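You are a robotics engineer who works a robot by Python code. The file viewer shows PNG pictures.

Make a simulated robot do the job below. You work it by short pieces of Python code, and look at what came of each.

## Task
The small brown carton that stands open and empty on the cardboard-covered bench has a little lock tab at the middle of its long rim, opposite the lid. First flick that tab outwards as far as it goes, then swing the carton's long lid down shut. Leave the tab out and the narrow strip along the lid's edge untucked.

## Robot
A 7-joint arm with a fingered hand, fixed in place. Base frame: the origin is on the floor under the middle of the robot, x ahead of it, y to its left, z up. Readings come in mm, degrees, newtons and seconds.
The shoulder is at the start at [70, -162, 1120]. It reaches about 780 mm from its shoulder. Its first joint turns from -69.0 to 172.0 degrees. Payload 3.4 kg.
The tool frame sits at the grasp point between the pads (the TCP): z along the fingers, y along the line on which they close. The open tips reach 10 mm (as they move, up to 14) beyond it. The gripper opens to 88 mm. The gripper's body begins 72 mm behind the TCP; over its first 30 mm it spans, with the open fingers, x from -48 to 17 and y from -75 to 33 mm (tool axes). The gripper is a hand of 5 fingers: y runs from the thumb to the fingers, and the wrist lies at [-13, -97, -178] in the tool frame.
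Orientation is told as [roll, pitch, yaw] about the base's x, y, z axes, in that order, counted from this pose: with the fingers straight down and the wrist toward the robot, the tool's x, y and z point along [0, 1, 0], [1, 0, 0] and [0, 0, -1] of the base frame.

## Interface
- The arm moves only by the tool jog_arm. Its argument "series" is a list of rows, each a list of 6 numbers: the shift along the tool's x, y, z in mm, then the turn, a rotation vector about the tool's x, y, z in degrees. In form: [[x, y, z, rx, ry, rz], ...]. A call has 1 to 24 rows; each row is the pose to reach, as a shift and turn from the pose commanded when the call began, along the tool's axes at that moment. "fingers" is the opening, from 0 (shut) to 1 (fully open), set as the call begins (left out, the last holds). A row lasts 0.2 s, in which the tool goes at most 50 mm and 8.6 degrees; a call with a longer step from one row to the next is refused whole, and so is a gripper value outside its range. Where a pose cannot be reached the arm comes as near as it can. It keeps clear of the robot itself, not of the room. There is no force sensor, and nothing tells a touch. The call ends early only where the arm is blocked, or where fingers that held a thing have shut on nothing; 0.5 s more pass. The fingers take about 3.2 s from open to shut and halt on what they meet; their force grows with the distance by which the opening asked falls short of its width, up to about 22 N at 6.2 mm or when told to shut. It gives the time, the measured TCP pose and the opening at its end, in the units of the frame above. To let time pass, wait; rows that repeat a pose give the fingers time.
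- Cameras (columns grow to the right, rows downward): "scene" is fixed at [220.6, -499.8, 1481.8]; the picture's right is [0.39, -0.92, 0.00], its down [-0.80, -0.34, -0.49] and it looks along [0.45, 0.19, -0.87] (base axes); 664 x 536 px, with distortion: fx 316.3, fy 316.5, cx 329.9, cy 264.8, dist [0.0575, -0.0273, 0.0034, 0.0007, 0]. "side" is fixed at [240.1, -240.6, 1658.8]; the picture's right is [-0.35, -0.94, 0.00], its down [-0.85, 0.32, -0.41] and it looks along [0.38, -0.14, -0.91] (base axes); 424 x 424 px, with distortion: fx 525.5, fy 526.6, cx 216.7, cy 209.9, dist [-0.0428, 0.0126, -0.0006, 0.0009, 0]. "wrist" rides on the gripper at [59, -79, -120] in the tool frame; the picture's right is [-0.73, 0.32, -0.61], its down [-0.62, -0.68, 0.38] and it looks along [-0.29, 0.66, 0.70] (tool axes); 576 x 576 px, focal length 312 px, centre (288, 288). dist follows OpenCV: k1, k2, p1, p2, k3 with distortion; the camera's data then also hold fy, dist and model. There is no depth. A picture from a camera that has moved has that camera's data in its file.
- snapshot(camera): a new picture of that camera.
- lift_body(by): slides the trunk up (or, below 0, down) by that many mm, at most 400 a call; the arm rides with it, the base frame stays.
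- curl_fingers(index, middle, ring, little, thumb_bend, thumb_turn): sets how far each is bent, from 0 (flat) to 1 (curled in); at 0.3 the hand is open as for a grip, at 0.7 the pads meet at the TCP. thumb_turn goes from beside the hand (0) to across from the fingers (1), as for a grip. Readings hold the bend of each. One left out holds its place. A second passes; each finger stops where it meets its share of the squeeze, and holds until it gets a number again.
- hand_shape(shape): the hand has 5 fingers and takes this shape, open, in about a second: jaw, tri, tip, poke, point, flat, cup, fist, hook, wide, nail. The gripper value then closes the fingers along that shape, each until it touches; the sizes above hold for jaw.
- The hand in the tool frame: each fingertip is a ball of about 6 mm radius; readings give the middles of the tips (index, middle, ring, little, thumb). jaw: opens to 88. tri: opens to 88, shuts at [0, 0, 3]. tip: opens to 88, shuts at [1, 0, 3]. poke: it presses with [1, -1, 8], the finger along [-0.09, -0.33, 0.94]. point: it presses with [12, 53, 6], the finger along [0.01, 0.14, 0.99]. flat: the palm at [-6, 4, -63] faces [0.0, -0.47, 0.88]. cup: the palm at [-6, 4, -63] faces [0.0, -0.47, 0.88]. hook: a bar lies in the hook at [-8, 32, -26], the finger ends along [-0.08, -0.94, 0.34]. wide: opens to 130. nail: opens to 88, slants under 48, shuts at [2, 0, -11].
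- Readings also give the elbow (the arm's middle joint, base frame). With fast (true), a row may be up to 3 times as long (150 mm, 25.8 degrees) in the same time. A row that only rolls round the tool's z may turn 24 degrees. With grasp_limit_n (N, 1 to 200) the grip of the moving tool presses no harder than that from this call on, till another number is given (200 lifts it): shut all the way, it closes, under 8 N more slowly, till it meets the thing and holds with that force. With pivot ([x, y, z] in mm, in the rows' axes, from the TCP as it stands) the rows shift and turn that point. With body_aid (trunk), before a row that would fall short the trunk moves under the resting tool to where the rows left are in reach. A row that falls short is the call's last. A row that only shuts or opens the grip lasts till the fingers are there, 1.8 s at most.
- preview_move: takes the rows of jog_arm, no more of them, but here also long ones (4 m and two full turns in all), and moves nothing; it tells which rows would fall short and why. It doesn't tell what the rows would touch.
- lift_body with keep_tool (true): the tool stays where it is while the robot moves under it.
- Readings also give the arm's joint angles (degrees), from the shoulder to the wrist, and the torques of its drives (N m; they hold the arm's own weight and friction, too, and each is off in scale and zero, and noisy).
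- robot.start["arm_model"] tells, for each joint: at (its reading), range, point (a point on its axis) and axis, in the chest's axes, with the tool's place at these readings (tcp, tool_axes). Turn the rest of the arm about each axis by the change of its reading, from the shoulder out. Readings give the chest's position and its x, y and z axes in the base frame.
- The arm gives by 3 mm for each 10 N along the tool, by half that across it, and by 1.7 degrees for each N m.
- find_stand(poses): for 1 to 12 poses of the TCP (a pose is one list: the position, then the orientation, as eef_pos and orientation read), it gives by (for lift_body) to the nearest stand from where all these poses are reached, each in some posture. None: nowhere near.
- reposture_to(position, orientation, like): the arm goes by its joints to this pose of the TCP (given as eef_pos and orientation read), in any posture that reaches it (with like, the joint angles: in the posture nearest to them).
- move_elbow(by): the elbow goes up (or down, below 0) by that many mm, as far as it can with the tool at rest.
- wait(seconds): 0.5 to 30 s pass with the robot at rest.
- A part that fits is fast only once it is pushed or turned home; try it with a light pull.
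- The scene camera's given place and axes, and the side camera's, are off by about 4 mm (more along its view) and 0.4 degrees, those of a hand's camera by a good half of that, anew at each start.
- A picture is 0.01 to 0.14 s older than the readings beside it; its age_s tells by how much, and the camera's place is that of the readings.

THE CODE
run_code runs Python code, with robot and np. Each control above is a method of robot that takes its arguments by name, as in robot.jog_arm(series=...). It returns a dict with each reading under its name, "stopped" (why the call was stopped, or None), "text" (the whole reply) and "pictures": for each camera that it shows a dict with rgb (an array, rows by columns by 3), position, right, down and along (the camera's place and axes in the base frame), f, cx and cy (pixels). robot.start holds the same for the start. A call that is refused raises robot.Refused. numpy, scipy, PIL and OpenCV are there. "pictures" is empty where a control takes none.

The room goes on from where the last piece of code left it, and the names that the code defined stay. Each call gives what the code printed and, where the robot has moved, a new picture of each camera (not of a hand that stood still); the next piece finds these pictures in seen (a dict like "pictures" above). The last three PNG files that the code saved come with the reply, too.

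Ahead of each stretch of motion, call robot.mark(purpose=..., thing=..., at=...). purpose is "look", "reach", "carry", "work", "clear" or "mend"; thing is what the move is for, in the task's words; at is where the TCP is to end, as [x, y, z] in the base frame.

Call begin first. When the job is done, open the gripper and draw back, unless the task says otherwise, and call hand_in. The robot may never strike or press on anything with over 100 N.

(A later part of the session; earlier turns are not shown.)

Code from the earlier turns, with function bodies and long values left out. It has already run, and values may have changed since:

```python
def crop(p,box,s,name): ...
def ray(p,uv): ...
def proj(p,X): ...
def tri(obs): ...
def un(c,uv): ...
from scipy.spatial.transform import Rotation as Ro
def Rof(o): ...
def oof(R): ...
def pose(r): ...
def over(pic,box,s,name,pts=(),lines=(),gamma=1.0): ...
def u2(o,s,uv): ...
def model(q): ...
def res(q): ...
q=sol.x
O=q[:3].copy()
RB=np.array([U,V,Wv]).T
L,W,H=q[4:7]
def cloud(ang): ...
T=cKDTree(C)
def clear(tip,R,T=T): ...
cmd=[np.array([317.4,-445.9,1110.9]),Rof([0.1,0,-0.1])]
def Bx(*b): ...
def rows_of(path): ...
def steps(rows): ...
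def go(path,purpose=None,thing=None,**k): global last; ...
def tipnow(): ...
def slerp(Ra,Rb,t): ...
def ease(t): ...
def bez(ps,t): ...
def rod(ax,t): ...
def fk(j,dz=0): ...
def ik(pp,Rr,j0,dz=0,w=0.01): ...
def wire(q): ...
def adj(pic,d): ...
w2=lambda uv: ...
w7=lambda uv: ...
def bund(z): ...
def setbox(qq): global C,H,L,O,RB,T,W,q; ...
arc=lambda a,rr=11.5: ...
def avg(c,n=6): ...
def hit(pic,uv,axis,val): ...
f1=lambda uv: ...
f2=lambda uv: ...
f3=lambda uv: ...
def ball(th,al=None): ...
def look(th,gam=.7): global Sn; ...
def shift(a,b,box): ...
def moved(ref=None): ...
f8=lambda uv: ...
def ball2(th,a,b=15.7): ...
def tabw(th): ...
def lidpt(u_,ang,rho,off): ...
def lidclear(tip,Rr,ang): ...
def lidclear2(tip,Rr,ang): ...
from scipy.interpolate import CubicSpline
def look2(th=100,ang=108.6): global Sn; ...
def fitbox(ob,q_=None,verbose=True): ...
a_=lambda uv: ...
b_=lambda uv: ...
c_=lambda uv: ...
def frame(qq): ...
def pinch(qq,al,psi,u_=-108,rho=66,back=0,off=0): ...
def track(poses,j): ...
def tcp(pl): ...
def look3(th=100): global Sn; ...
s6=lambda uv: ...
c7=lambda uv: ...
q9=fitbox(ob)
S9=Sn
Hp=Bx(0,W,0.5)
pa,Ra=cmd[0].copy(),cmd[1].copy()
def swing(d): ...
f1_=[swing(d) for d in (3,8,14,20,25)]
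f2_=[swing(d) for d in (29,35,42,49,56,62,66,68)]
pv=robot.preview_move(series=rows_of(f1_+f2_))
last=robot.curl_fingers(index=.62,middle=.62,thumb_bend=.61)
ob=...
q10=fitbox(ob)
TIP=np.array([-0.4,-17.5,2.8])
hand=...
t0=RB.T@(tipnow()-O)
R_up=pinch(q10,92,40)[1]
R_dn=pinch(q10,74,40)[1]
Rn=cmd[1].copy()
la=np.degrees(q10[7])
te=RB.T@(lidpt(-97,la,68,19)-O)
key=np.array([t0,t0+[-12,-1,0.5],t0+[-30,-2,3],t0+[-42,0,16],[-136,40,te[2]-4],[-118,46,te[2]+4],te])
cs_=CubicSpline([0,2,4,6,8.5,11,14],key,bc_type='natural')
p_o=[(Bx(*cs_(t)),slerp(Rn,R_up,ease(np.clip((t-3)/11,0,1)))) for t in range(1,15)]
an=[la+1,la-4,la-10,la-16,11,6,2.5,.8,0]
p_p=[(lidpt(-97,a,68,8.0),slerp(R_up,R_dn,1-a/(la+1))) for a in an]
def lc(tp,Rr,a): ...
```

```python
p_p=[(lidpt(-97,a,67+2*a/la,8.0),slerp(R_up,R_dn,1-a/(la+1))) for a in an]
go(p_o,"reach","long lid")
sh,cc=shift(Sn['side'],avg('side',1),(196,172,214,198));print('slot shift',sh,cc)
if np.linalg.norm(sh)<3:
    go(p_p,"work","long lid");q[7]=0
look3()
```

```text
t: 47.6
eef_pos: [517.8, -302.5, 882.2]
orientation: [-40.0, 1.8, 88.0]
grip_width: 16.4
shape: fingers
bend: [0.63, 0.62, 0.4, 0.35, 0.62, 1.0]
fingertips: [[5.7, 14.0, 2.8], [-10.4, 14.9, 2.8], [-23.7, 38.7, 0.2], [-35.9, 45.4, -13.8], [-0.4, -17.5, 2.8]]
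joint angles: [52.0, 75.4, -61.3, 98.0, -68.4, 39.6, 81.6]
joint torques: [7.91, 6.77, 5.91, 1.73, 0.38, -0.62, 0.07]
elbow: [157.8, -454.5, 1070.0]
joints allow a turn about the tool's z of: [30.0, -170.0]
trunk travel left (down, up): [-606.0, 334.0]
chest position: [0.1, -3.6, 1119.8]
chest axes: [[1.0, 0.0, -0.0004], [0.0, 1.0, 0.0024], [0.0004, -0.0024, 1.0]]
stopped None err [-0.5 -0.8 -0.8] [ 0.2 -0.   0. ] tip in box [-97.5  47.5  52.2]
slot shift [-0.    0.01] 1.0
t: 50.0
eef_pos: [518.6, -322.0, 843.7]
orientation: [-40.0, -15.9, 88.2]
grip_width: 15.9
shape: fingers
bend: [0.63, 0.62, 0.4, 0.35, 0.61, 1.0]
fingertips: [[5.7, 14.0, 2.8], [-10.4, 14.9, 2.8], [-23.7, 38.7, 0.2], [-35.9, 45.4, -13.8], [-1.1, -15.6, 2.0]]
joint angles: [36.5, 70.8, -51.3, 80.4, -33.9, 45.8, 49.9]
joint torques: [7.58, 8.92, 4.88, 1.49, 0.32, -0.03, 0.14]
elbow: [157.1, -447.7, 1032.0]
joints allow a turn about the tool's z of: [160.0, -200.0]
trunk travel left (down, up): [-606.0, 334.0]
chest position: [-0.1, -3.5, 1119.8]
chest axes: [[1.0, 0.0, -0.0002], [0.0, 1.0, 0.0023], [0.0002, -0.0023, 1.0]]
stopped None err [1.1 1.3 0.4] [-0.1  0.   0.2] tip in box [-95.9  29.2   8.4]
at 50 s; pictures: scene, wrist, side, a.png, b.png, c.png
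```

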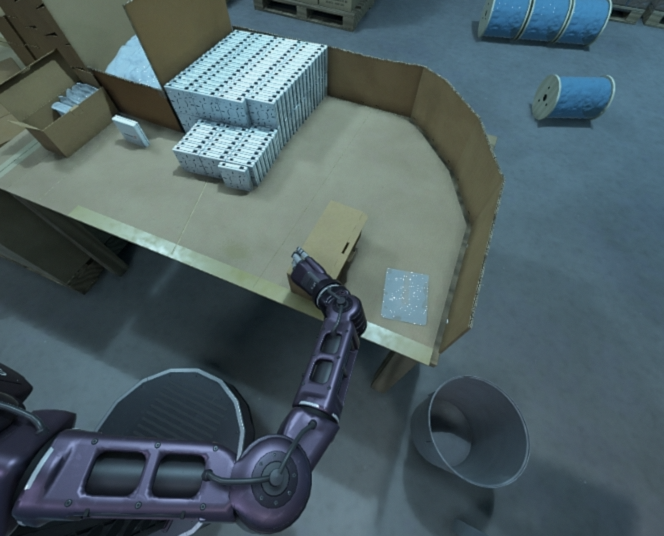

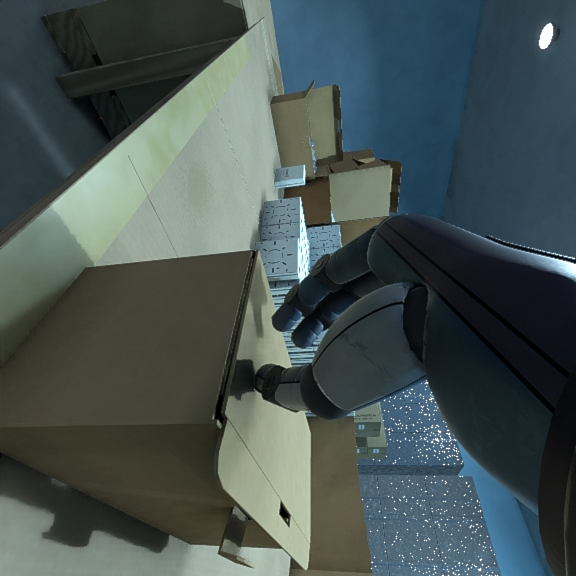

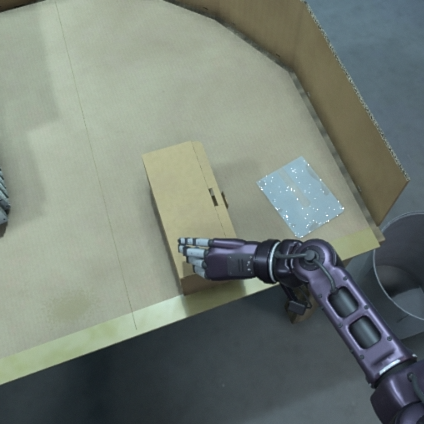

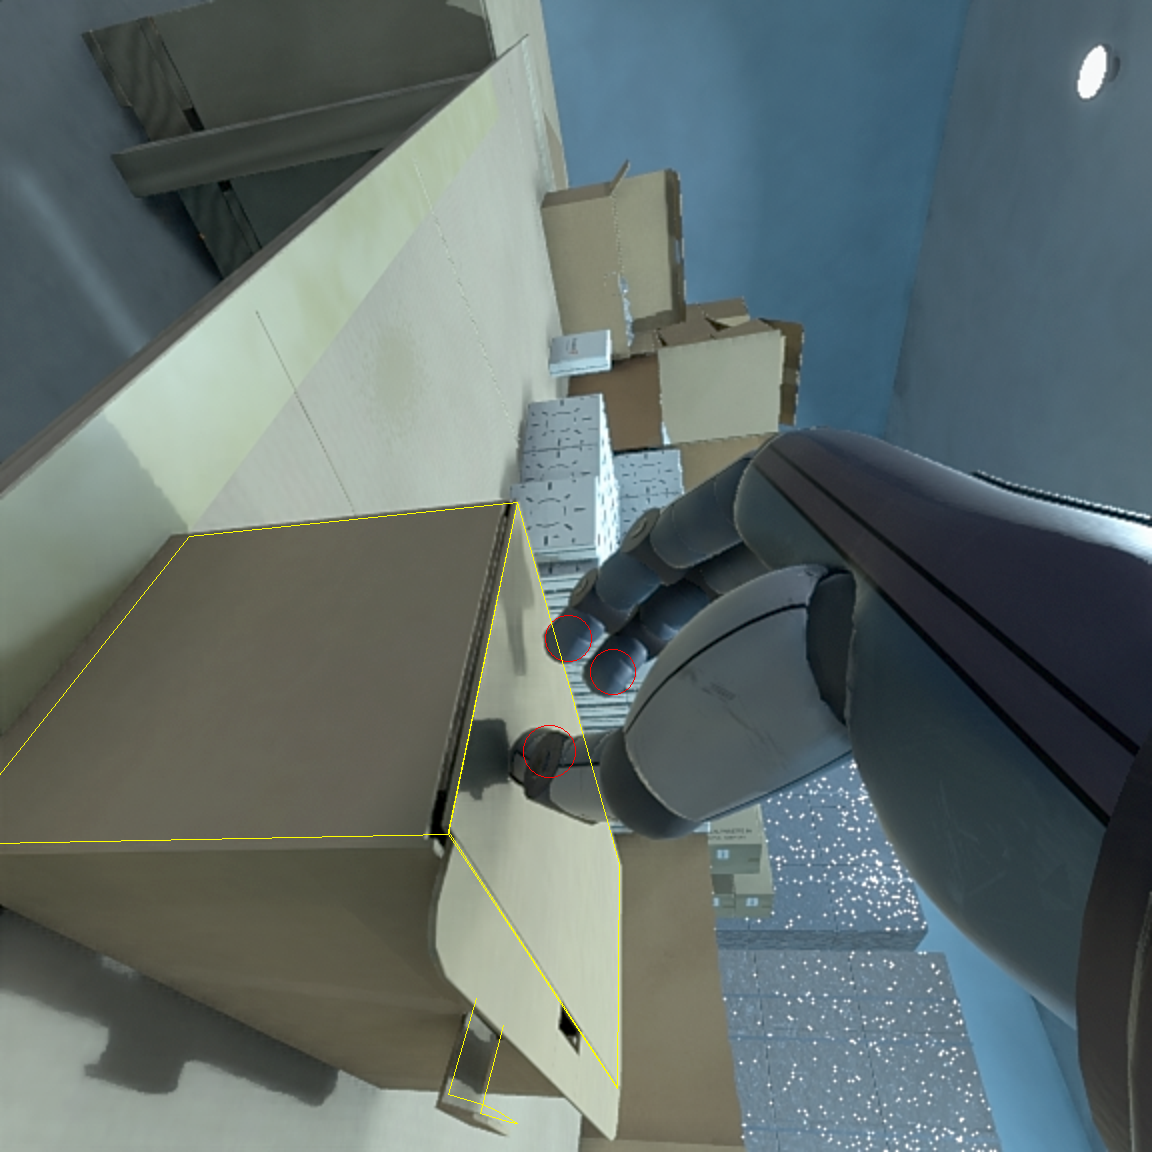

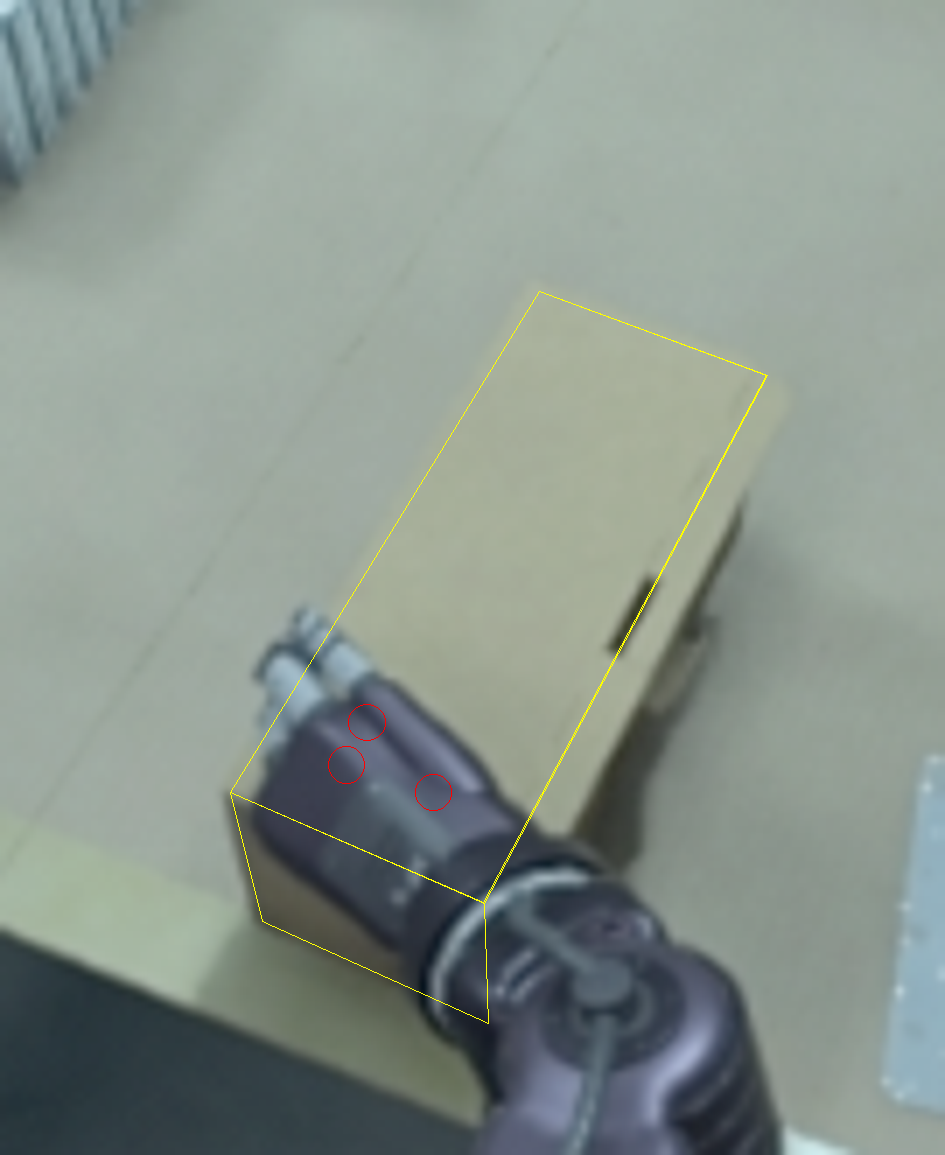

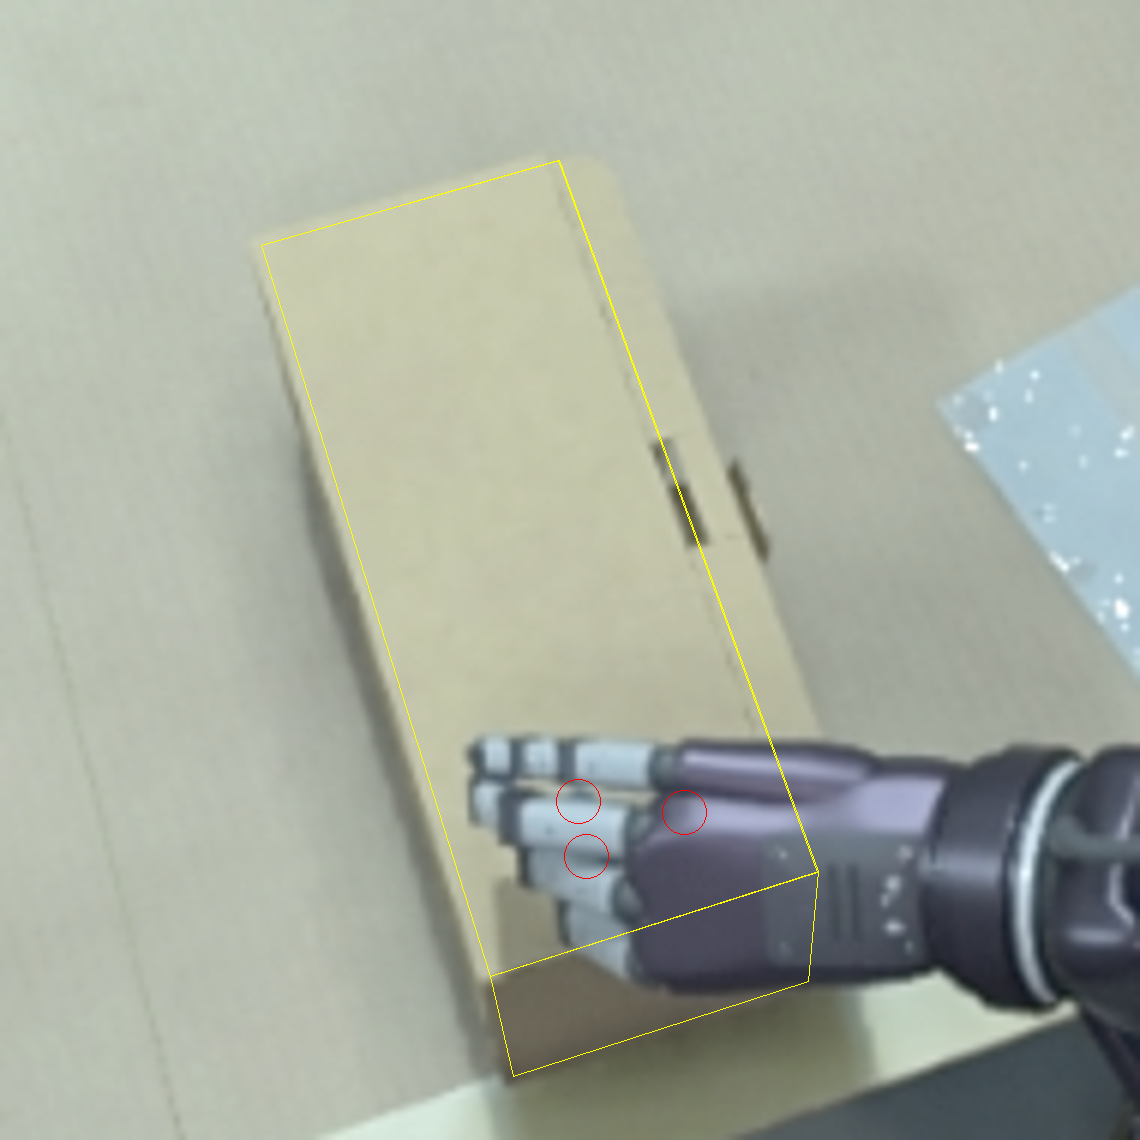

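```python
Sb=Sn
go([(Bx(-97,28,6.3),R_dn),(Bx(-97,28,5),R_dn)],"work","long lid")
Sn={c:avg(c,3) for c in ('side','wrist','scene')}
over(Sb['wrist'],(185,240,305,450),5,'a.png',gamma=.6)
over(Sn['wrist'],(185,240,305,450),5,'b.png',gamma=.6)
```

```text
t: 50.9
eef_pos: [518.1, -323.4, 842.0]
orientation: [-40.2, -15.6, 88.0]
grip_width: 12.1
shape: fingers
bend: [0.63, 0.62, 0.4, 0.35, 0.64, 1.0]
fingertips: [[5.7, 14.0, 2.8], [-10.4, 14.9, 2.8], [-23.7, 38.7, 0.2], [-35.9, 45.4, -13.8], [1.3, -12.4, 1.4]]
joint angles: [36.3, 70.8, -51.2, 80.1, -33.9, 45.8, 49.5]
joint torques: [4.65, 7.08, 3.1, 1.97, 0.24, 0.19, 0.18]
elbow: [157.7, -444.2, 1032.0]
joints allow a turn about the tool's z of: [160.0, -200.0]
trunk travel left (down, up): [-606.0, 334.0]
chest position: [0.3, -2.6, 1119.8]
chest axes: [[1.0, -0.0003, 0.0005], [0.0003, 1.0, 0.0025], [-0.0005, -0.0025, 1.0]]
stopped None err [ 0.6 -0.2  1.7] [-0.4 -0.2 -0. ] tip in box [-96.4  27.8   6.8]
at 51 s; pictures: scene, wrist, side, a.png, b.png
```

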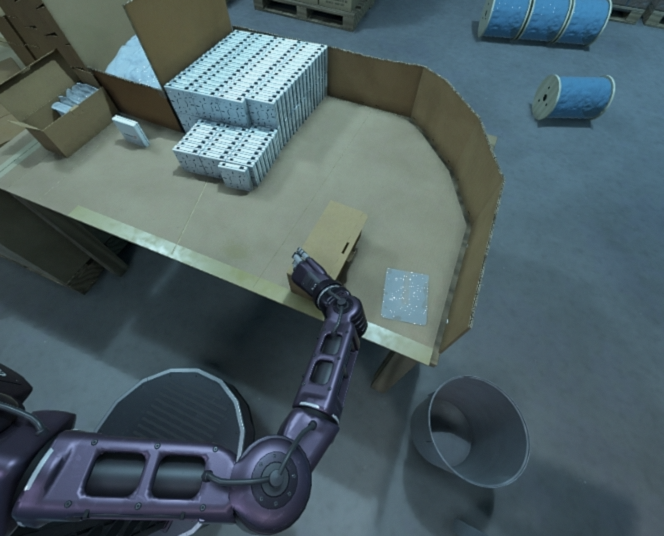

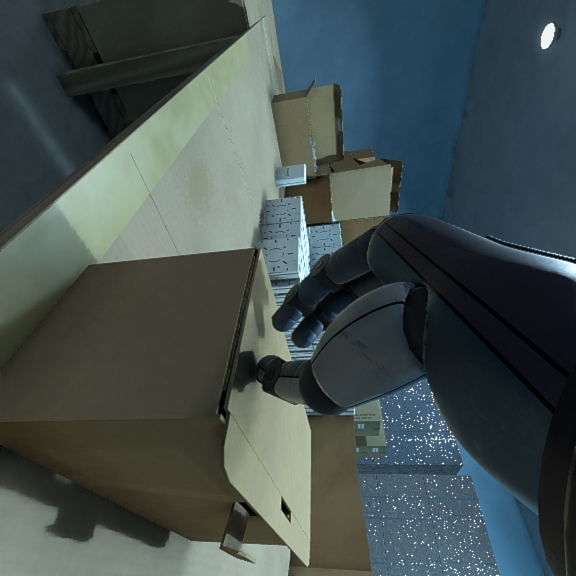

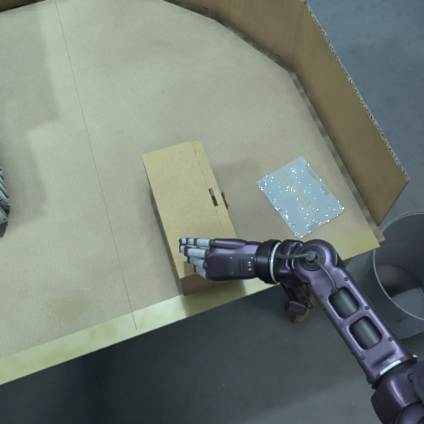

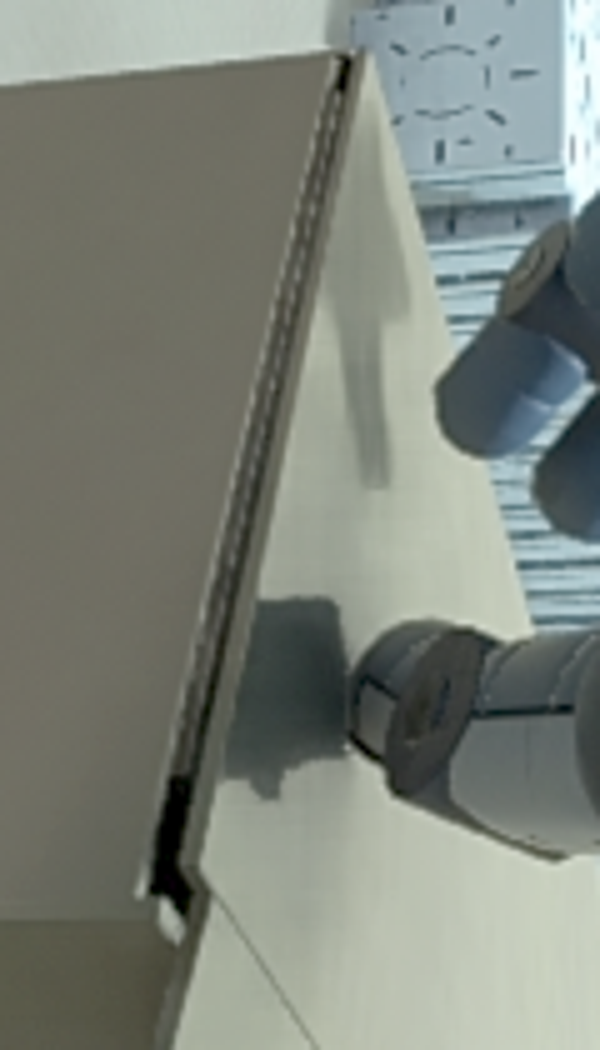

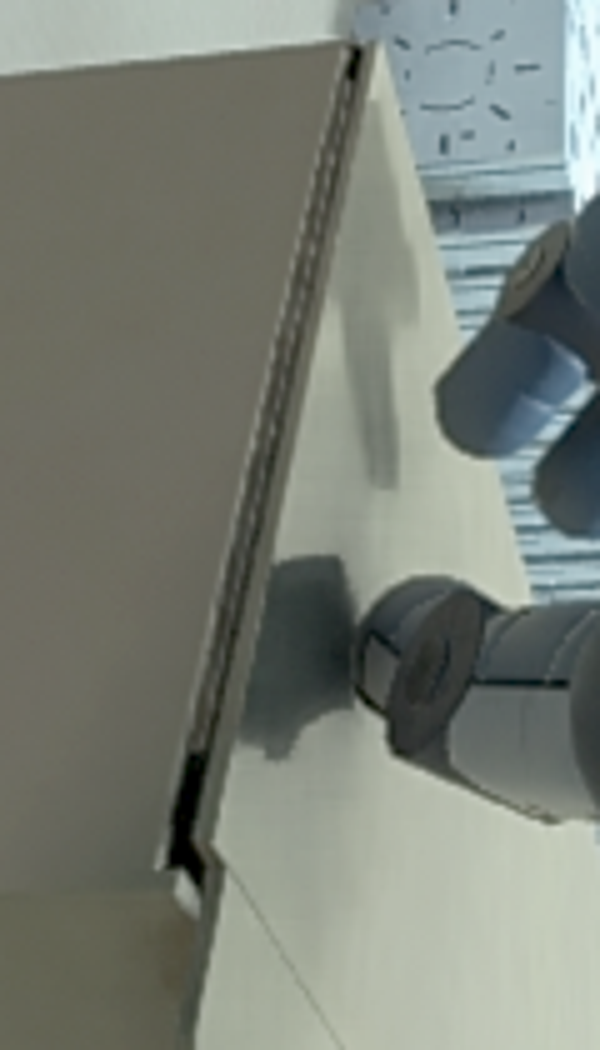

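```python
Sp=Sn
bs=[(-97,28,15),(-98,28,33),(-104,26,58),(-118,21,85),(-138,13,108),(-160,3,124),(-178,-5,132),(-186,-9,135)]
p_z=[(Bx(*b),R_dn) for b in bs]
pv=robot.preview_move(series=rows_of(p_z));print(pv['text'])
if 'every row' in pv['text']:
    go(p_z,"clear","carton",fingers=1.0)
Sn={c:avg(c,5) for c in ('side','wrist','scene')}
for n,b in dict(slot=(203,182,222,211),tab=(219,188,232,212),farL=(138,146,156,168)).items(): print(n,shift(Sp['side'],Sn['side'],b))
print('scene slot',shift(Sp['scene'],Sn['scene'],(338,238,352,257)))
over(Sn['wrist'],(0,200,330,576),3,'a.png',gamma=.7)
over(Sn['scene'],(270,185,385,315),8,'b.png',lines=tabw(100),gamma=.7)
over(Sn['side'],(125,125,260,305),6,'c.png',lines=tabw(100),gamma=.7)
```

```text
every row is in reach
fingertips at the last pose, as now bent (base frame): [[426.0, -342.0, 969.0], [438.0, -344.0, 978.0], [446.0, -324.0, 995.0], [447.0, -324.0, 1015.0], [428.0, -368.0, 965.0]]
t: 53.0
eef_pos: [426.1, -356.3, 972.4]
orientation: [-40.0, -15.8, 88.1]
grip_width: 80.2
shape: tri
bend: [0.31, 0.3, 0.95, 0.96, 0.34, 0.97]
fingertips: [[6.8, 49.3, 2.8], [-7.0, 49.8, 3.1], [-21.0, -6.6, -45.1], [-29.7, -7.8, -51.6], [-0.2, -50.5, 1.1]]
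joint angles: [36.8, 100.1, -52.3, 101.5, -14.3, 47.3, 47.6]
joint torques: [4.53, 9.68, 5.96, -0.08, 0.52, -0.03, 0.08]
elbow: [63.3, -470.7, 1157.0]
joints allow a turn about the tool's z of: [60.0, -50.0]
trunk travel left (down, up): [-606.0, 334.0]
chest position: [0.7, -2.7, 1119.7]
chest axes: [[1.0, 0.0, 0.0001], [0.0, 1.0, 0.0026], [-0.0001, -0.0026, 1.0]]
stopped None err [-1.2  0.7  2.1] [-0.2  0.   0.1] tip in box [-187.2   -8.3  137.1]
slot (array([ 0.22, -0.26]), 0.997)
tab (array([ 0.31, -0.19]), 0.995)
farL (array([ 0.45, -0.31]), 0.989)
scene slot (array([0.18, 0.03]), 0.997)
at 59 s; pictures: scene, wrist, side, a.png, b.png, c.png
```

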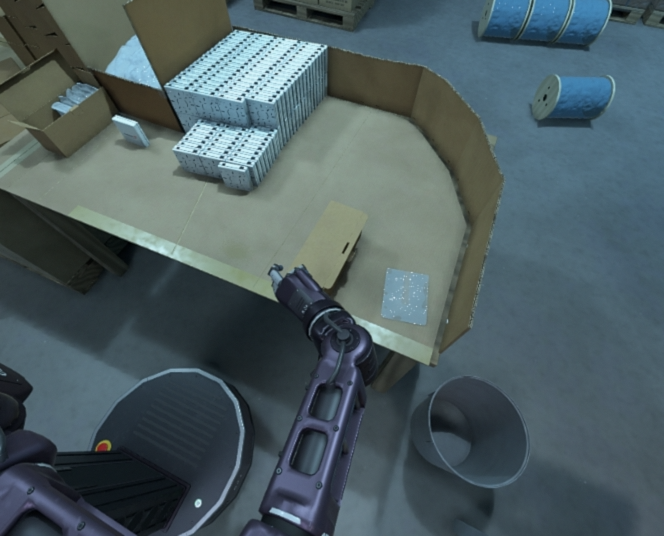

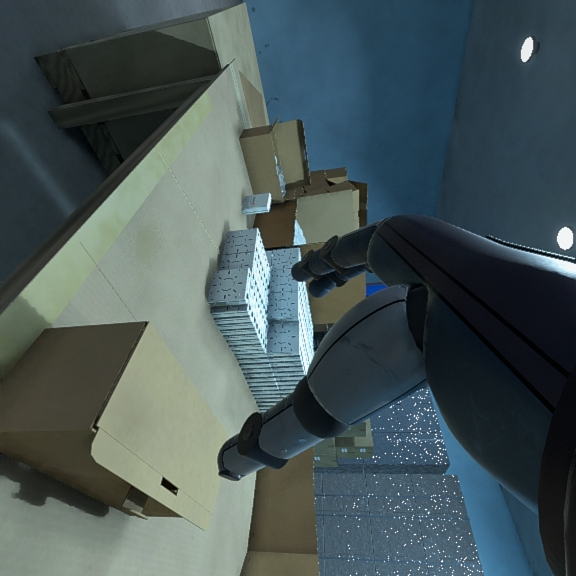

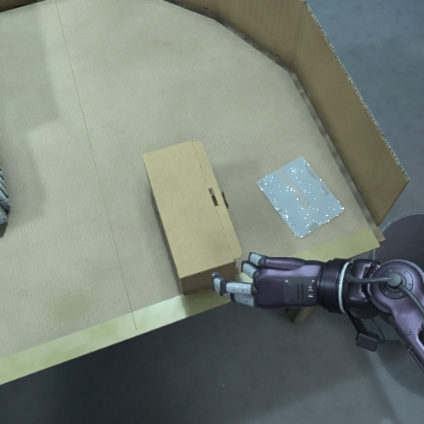

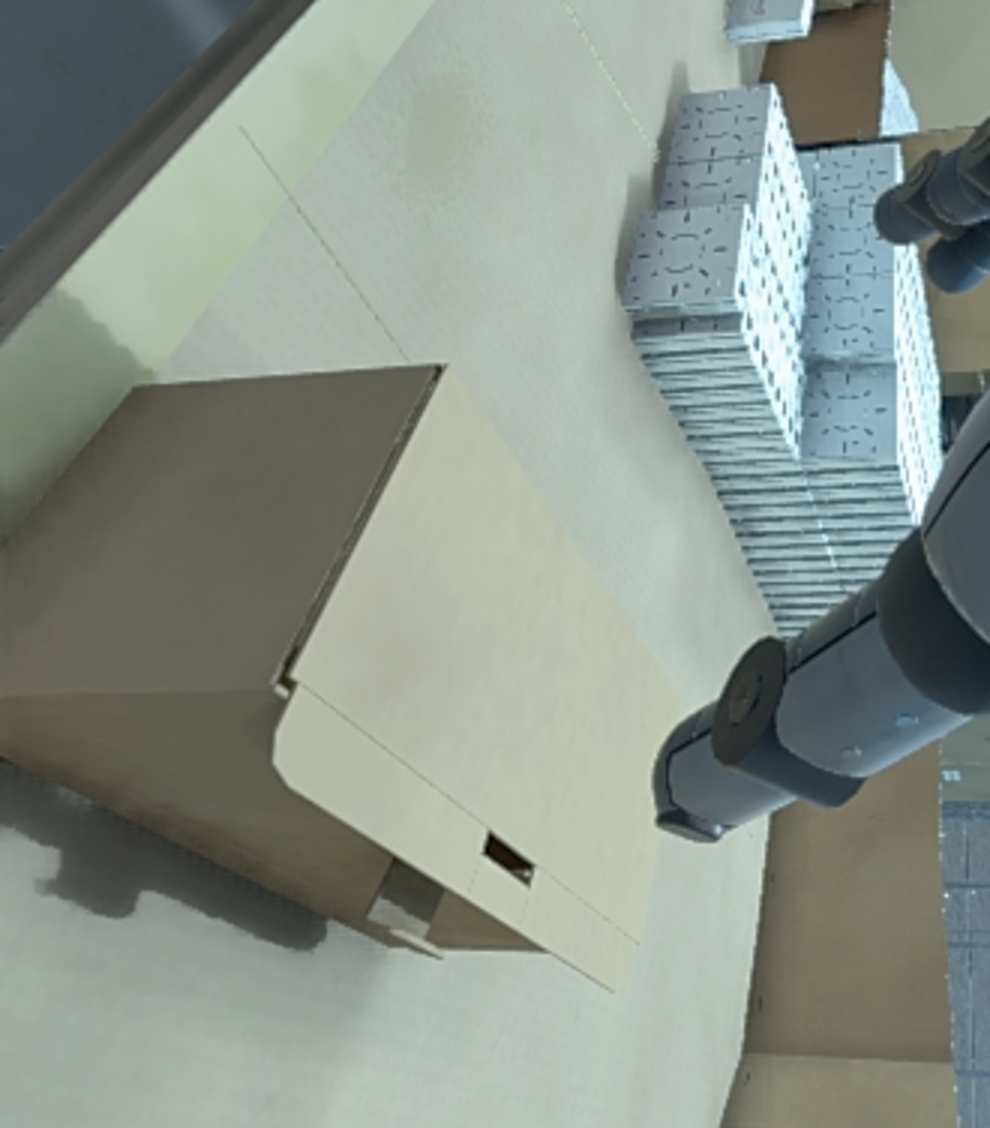

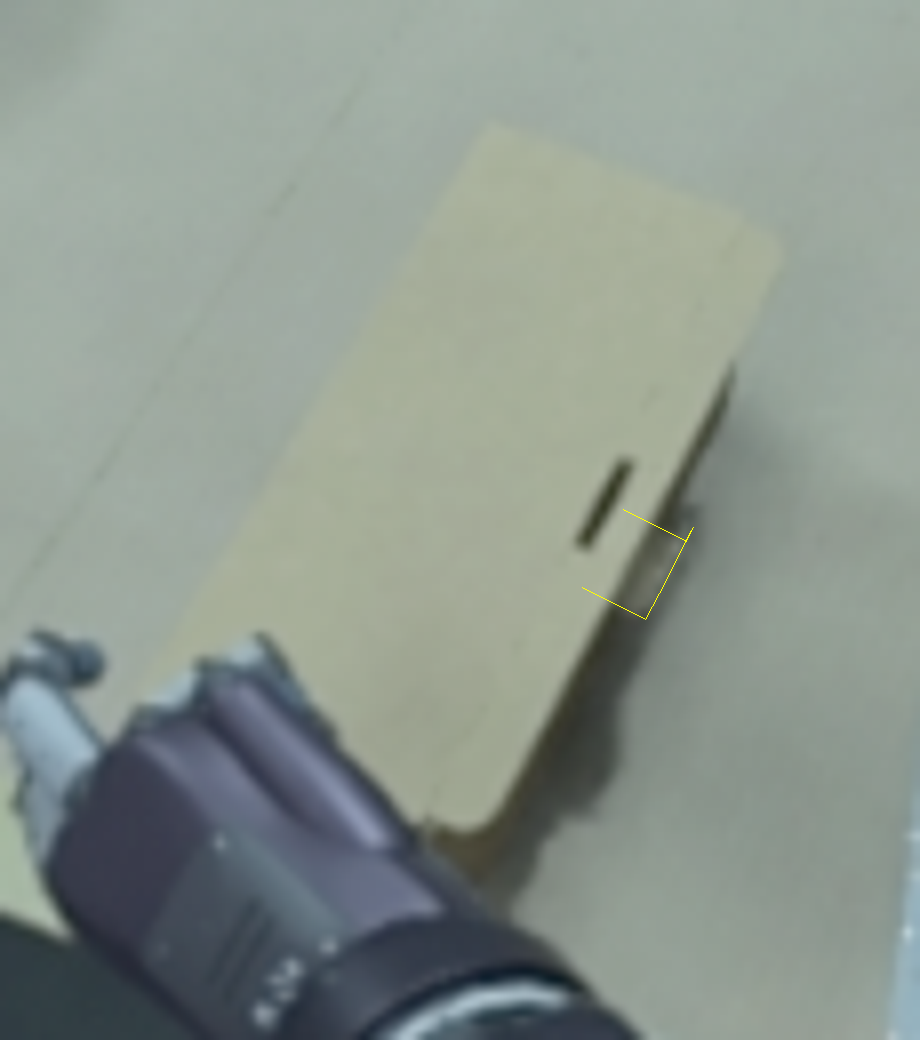

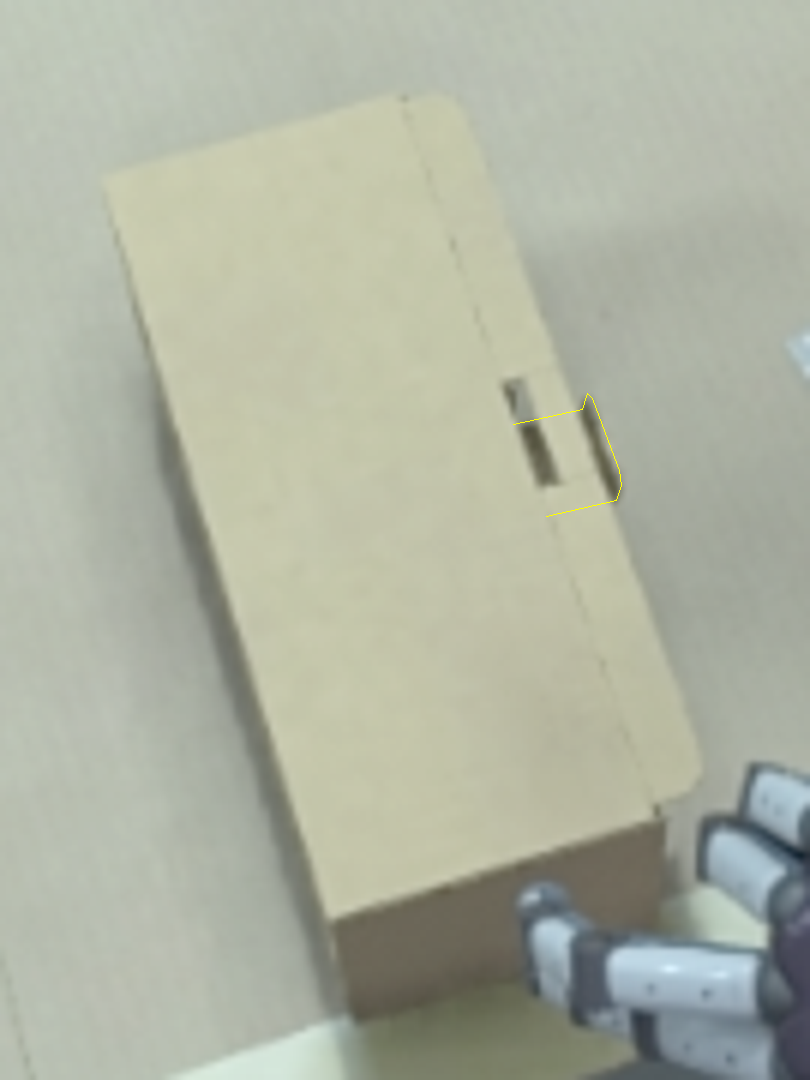

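Request:
hand_in()

```text
Handed in.
```

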